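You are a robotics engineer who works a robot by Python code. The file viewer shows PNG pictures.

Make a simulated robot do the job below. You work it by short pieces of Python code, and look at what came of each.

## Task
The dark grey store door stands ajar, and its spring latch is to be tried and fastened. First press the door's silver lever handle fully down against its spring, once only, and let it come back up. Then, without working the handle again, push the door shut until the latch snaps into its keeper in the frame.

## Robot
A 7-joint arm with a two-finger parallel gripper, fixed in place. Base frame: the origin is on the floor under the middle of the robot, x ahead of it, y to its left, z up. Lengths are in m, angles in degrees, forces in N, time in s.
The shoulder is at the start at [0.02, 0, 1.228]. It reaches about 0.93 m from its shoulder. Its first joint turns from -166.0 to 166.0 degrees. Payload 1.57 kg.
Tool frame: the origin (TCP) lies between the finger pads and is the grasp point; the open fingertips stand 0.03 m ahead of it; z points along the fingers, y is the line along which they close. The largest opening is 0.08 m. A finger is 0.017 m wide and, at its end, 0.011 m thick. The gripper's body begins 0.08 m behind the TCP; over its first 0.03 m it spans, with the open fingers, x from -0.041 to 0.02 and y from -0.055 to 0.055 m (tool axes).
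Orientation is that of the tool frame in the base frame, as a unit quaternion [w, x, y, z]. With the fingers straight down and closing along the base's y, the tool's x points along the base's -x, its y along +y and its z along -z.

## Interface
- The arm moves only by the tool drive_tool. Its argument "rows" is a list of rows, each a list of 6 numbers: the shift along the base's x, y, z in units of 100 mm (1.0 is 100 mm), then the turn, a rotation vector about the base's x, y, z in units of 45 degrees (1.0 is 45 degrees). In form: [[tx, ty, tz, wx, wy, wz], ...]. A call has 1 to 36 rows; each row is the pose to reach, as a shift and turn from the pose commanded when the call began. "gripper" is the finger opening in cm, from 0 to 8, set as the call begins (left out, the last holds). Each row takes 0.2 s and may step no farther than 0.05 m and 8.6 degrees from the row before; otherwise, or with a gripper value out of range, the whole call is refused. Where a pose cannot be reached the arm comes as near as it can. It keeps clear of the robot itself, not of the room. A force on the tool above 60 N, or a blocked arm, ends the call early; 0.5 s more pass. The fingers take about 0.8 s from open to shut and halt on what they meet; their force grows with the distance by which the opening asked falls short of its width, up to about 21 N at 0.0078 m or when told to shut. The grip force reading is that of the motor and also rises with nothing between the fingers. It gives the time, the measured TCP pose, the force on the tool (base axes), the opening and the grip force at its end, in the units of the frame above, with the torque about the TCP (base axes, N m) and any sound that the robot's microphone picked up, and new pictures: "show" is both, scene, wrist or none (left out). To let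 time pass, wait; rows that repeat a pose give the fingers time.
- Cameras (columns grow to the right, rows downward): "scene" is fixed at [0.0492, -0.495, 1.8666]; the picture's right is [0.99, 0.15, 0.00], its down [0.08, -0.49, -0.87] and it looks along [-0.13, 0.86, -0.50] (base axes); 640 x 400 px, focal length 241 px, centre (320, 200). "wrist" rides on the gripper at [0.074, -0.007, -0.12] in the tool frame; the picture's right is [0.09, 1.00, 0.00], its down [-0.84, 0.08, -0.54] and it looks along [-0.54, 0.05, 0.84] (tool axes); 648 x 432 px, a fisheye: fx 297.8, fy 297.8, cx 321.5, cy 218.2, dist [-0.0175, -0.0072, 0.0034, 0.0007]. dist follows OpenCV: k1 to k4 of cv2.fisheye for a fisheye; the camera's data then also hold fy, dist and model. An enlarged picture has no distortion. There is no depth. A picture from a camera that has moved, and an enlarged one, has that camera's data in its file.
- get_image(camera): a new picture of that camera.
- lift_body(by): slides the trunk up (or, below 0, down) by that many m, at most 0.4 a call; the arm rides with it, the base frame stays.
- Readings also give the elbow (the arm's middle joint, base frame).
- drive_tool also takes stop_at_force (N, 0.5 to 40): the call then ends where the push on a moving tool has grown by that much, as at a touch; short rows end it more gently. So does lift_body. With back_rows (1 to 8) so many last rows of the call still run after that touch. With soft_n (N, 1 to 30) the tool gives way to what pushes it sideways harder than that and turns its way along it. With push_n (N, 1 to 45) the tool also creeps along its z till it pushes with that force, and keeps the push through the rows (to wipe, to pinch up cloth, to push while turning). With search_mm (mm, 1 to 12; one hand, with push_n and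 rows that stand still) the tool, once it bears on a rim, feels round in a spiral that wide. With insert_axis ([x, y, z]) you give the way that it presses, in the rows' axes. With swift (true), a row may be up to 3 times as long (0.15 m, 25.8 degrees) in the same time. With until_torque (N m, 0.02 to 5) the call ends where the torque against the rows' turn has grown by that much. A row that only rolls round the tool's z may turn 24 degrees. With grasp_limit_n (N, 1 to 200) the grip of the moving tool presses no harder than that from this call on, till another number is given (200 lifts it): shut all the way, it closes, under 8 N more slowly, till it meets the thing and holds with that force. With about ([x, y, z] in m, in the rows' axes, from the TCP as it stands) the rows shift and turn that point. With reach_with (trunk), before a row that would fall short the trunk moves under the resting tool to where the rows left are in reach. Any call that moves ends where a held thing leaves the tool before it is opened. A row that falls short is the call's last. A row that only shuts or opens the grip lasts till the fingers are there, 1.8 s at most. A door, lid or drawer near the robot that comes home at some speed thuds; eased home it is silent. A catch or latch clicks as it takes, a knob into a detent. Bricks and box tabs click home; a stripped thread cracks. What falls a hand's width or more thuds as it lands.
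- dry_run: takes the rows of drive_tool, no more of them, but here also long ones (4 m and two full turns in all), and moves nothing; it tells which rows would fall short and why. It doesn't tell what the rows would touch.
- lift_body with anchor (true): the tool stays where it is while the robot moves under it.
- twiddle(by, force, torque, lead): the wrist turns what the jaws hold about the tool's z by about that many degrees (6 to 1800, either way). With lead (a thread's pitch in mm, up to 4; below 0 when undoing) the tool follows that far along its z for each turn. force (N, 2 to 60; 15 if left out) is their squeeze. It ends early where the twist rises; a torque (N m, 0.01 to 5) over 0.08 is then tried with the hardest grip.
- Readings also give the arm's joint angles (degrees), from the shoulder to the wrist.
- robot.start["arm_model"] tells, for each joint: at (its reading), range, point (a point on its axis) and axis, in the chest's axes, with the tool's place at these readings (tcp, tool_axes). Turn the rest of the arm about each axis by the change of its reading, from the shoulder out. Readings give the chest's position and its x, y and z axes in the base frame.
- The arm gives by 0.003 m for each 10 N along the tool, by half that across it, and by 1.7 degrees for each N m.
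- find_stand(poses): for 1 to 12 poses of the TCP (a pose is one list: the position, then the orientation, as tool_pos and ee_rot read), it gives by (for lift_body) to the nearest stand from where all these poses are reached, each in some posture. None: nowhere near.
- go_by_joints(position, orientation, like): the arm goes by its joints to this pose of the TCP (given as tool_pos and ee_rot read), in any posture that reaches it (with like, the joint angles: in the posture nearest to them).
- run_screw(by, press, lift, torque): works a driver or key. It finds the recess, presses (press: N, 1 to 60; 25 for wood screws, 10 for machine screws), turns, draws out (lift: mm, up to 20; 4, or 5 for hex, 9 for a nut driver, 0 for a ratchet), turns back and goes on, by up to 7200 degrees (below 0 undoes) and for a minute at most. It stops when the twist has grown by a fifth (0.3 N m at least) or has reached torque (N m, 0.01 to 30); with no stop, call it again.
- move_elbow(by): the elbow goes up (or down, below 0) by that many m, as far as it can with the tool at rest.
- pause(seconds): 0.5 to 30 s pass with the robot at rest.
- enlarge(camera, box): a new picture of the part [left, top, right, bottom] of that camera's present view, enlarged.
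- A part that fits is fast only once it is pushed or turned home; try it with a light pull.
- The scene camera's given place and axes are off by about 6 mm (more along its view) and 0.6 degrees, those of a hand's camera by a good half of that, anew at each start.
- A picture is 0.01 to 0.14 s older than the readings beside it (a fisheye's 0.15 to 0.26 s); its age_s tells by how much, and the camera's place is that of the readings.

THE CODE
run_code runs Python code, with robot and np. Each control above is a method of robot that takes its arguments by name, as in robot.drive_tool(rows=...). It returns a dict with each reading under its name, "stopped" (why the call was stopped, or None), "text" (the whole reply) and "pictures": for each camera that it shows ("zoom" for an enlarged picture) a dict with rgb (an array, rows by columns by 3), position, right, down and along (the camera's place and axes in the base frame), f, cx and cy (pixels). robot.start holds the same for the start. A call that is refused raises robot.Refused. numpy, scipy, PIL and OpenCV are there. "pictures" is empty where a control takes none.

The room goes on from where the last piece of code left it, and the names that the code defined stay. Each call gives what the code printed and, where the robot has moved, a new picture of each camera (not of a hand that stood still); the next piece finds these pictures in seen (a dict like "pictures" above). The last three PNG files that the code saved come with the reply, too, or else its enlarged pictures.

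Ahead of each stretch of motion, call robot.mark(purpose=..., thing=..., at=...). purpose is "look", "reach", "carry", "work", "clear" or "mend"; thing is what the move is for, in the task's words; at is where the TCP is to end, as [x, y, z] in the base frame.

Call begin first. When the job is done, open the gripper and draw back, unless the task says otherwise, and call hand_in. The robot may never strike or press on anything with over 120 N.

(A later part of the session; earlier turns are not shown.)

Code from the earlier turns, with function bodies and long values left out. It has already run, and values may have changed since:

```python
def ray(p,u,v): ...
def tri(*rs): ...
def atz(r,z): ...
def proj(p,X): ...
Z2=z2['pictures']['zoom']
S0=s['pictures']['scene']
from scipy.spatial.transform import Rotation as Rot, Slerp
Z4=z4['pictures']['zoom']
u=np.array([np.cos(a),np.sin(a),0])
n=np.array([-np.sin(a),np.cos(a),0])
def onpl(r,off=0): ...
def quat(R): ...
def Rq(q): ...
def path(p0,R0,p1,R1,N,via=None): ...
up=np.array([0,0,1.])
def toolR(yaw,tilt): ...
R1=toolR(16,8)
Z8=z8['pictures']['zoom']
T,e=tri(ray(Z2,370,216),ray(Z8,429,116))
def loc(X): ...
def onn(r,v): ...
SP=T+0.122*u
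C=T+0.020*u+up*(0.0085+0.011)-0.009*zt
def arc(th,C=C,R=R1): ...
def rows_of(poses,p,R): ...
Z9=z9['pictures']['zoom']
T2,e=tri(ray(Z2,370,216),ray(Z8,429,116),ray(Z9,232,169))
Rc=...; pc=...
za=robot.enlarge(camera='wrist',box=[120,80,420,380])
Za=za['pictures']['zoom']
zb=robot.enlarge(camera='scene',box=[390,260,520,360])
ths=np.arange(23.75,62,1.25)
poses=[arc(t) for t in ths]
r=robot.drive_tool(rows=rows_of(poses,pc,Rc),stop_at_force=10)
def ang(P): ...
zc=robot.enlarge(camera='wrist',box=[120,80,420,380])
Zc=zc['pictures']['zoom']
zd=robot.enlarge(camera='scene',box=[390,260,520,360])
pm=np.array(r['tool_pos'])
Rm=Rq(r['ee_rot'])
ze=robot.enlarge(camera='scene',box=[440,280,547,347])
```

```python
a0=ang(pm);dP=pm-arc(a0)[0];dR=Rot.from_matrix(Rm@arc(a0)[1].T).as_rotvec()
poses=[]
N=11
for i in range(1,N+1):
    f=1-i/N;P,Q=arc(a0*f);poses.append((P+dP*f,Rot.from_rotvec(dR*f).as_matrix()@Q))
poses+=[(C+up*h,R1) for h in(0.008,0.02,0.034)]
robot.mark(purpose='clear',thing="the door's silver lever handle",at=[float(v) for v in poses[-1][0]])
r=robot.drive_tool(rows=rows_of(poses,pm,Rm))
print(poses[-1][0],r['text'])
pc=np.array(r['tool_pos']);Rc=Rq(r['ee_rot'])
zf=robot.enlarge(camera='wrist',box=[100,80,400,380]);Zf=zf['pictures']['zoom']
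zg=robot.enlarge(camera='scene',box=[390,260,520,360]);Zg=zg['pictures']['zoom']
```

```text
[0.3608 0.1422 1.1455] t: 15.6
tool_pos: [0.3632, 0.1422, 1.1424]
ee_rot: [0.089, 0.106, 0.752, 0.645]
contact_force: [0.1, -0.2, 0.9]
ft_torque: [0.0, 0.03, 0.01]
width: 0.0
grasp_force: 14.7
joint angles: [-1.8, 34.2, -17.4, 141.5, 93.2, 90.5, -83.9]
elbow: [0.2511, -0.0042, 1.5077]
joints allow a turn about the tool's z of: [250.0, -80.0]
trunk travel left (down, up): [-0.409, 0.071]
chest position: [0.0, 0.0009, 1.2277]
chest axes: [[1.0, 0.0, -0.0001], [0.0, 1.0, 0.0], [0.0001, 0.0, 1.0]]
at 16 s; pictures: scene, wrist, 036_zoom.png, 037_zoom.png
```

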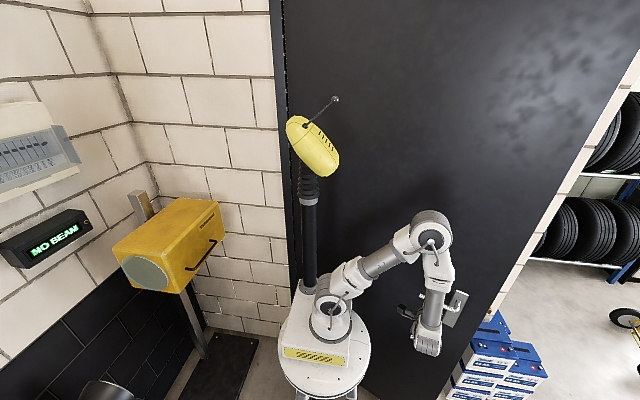

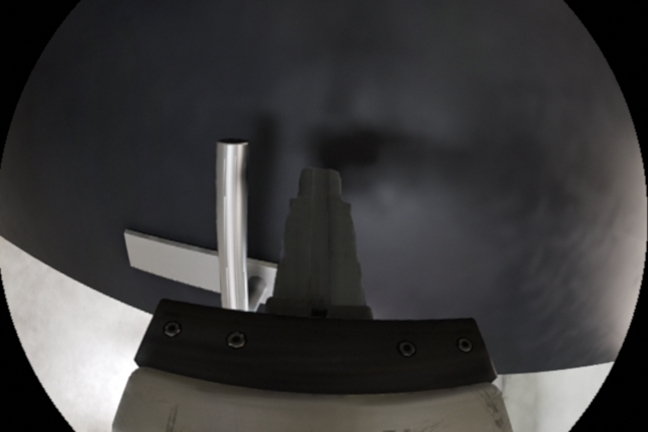

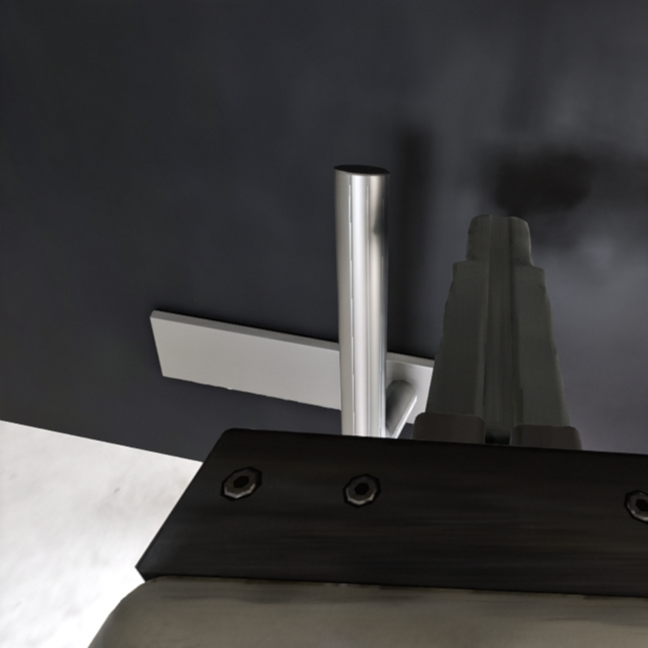

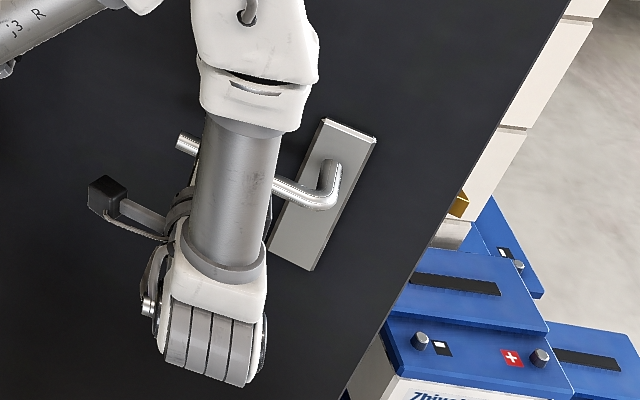

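```python
print('lever tip',loc(onn(ray(Zf,362,170),0.002)))
H=np.array([-0.21,0.474,0])
F0=T+0.03*u+0.058*n;F0[2]=1.175   # fingertip on the door face
def dpose(d):
    Q=Rot.from_rotvec(up*np.radians(d)).as_matrix()
    F=H+Q@(F0-H);R=toolR(16-16*np.clip(d,0,24.2)/24.2,8)
    return F-0.03*R[:,2],R
ds=np.cumsum([0.3,0.3,0.35,0.45,0.6,0.8,1.0]+[1.2]*11+[1.05,0.9,0.75,0.6,0.5,0.4])-0.7
print(ds[-1],dpose(24.2)[0],robot.dry_run(rows=rows_of([dpose(d) for d in np.arange(-0.7,29,1.5)],pc,Rc))['text'])
P,R=dpose(-0.7)
robot.mark(purpose='reach',thing='the dark grey store door',at=[float(v) for v in P])
r=robot.drive_tool(rows=path(pc,Rc,P,R,4,via=np.array([pc[0]+0.006,pc[1]+0.006,P[2]-0.005])))
print(r['text']);pc,Rc=P,R
if not r['stopped']:
    poses=[dpose(d) for d in ds]
    robot.mark(purpose='work',thing='the dark grey store door',at=[float(v) for v in dpose(24.2)[0]])
    r=robot.drive_tool(rows=rows_of(poses,pc,Rc))
    print(poses[-1][0],r['text']);pc,Rc=poses[-1]
zh=robot.enlarge(camera='scene',box=[380,160,580,320]);Zh=zh['pictures']['zoom']
```

```text
lever tip [-0.0033  0.002   1.0933]
20.499999999999996 [0.4554 0.4425 1.1792] every row is in reach
t: 16.7
tool_pos: [0.3853, 0.1618, 1.1794]
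ee_rot: [0.093, 0.106, 0.745, 0.652]
contact_force: [-0.2, -0.6, 0.3]
ft_torque: [-0.03, -0.02, 0.04]
width: 0.0
grasp_force: 14.4
joint angles: [-4.5, 28.2, -15.6, 139.4, 96.6, 88.0, -75.9]
elbow: [0.2199, 0.0092, 1.532]
joints allow a turn about the tool's z of: [240.0, -90.0]
trunk travel left (down, up): [-0.409, 0.071]
chest position: [-0.0001, 0.0009, 1.2277]
chest axes: [[1.0, 0.0, 0.0], [0.0, 1.0, 0.0], [0.0, 0.0, 1.0]]
[0.4526 0.3996 1.1792] t: 21.9
tool_pos: [0.453, 0.3978, 1.1803]
ee_rot: [0.016, 0.018, 0.753, 0.657]
contact_force: [0.2, 0.1, 0.1]
ft_torque: [-0.02, 0.0, 0.03]
width: 0.0
grasp_force: 14.2
joint angles: [-23.7, 39.3, -1.3, 110.1, 108.8, 71.2, -60.6]
elbow: [0.2522, 0.1015, 1.4845]
joints allow a turn about the tool's z of: [230.0, -110.0]
trunk travel left (down, up): [-0.409, 0.071]
chest position: [-0.0001, 0.001, 1.228]
chest axes: [[1.0, 0.0, 0.0], [0.0, 1.0, -0.0001], [0.0, 0.0001, 1.0]]
at 22 s; pictures: scene, wrist, 042_zoom.png
```

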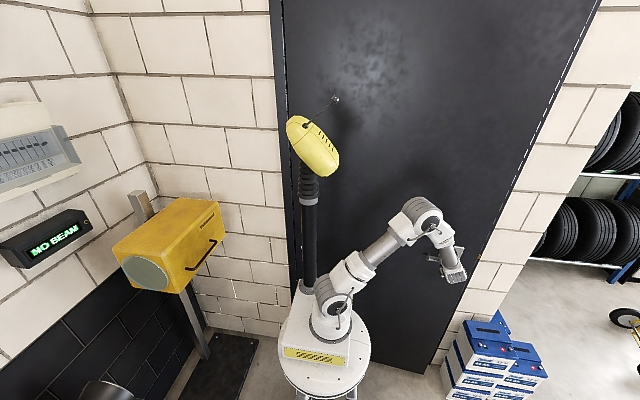

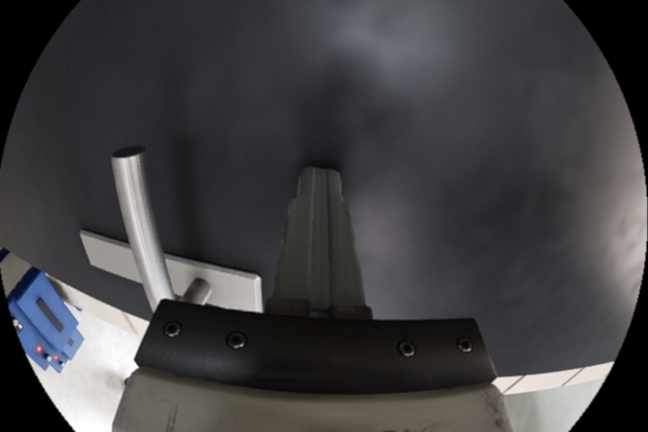

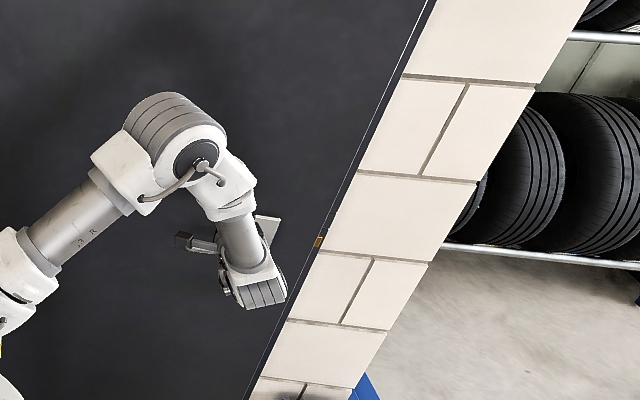

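```python
zi=robot.enlarge(camera='scene',box=[430,220,537,287]);Zi=zi['pictures']['zoom']
R=dpose(24.2)[1]
poses=[(pc+np.array([0.00007*i,0.0026*i,0]),dpose(20.5+0.22*i)[1]) for i in range(1,37)]
robot.mark(purpose='work',thing='the dark grey store door',at=[float(v) for v in dpose(24.6)[0]])
r=robot.drive_tool(rows=rows_of(poses,pc,Rc),stop_at_force=25)
print(r['text'])
zj=robot.enlarge(camera='scene',box=[430,220,537,287]);Zj=zj['pictures']['zoom']
```

```text
t: 28.6
tool_pos: [0.4542, 0.4617, 1.1799]
ee_rot: [0.001, 0.001, 0.752, 0.66]
contact_force: [-0.9, -6.4, 1.5]
ft_torque: [0.08, 0.01, 0.08]
width: 0.0
grasp_force: 14.2
joint angles: [-28.5, 43.3, 0.4, 101.7, 110.0, 67.2, -57.1]
elbow: [0.2614, 0.1307, 1.468]
joints allow a turn about the tool's z of: [230.0, -120.0]
trunk travel left (down, up): [-0.409, 0.071]
chest position: [-0.0001, -0.0009, 1.2288]
chest axes: [[1.0, 0.0, 0.0002], [0.0, 1.0, 0.0006], [-0.0002, -0.0006, 1.0]]
heard: click
stopped in row 31: the force on the tool changed by as much as was asked; the commanded pose now lies on the row's line, as far along as the tool got
at 29 s; pictures: scene, wrist, 044_zoom.png, 046_zoom.png
```

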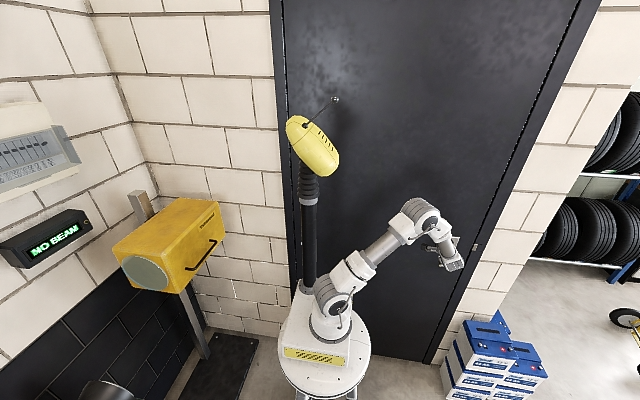

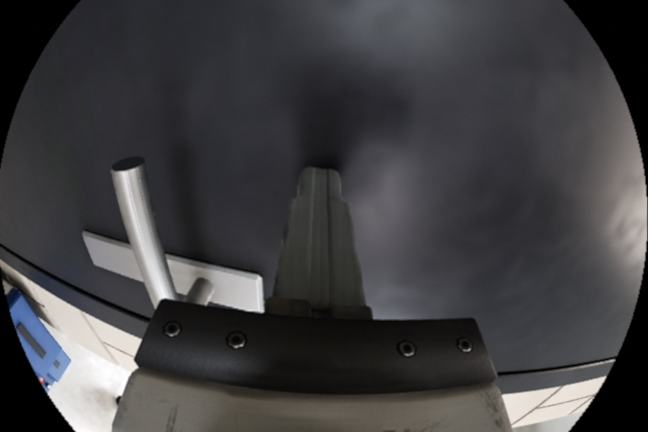

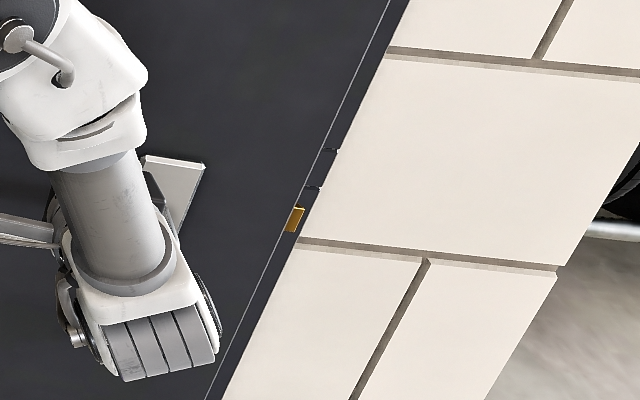

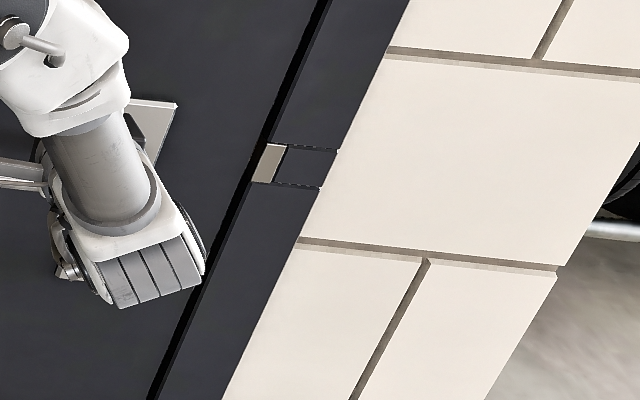

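```python
pc=np.array(r['tool_pos']);Rc=Rq(r['ee_rot'])
P=pc+np.array([-0.02,-0.17,0.035])
robot.mark(purpose='clear',thing='the dark grey store door',at=[float(v) for v in P])
r=robot.drive_tool(rows=path(pc,Rc,P,Rc,8),gripper=8)
print(r['text'])
zk=robot.enlarge(camera='scene',box=[430,220,537,287]);Zk=zk['pictures']['zoom']
zl=robot.enlarge(camera='wrist',box=[120,80,420,330]);Zl=zl['pictures']['zoom']
```

```text
t: 30.6
tool_pos: [0.434, 0.2937, 1.2137]
ee_rot: [0.002, 0.003, 0.753, 0.658]
contact_force: [0.2, 0.3, 0.5]
ft_torque: [-0.01, 0.01, -0.03]
width: 0.0796
grasp_force: 0.1
joint angles: [-15.7, 31.3, -7.3, 118.1, 96.3, 81.6, -58.7]
elbow: [0.23, 0.0541, 1.5186]
joints allow a turn about the tool's z of: [230.0, -110.0]
trunk travel left (down, up): [-0.409, 0.071]
chest position: [-0.0006, -0.0005, 1.2287]
chest axes: [[1.0, 0.0, 0.0], [0.0, 1.0, -0.0002], [0.0, 0.0002, 1.0]]
at 31 s; pictures: scene, wrist, 049_zoom.png, 050_zoom.png
```

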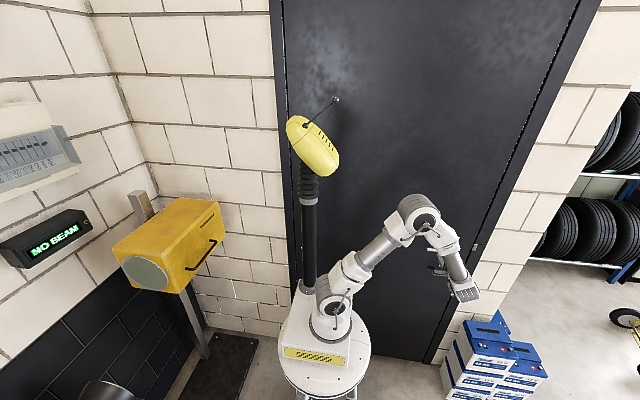

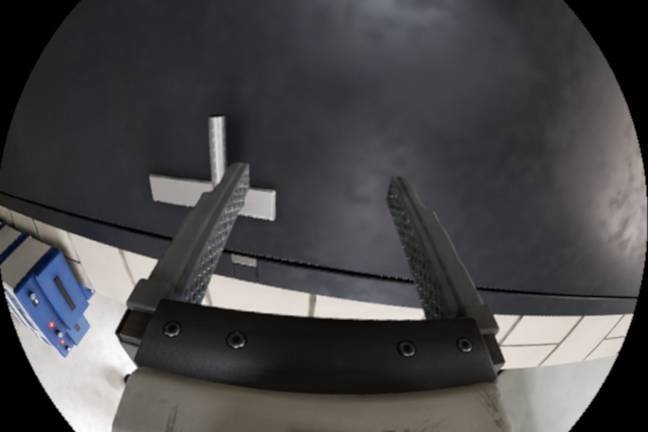

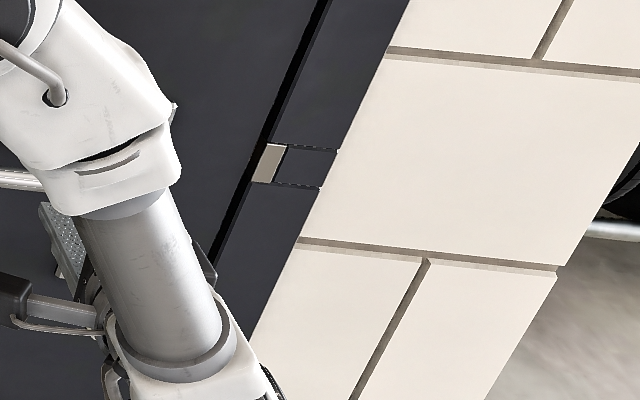

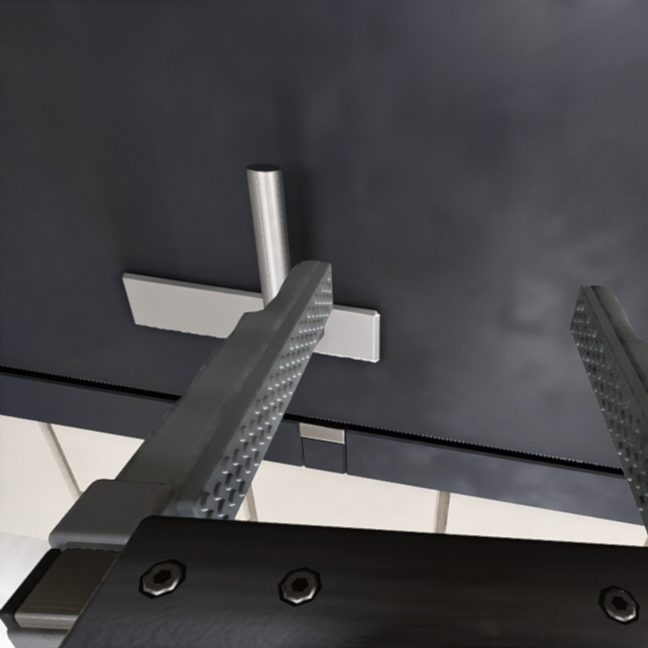

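Request:
hand_in()

```text
Handed in.
```

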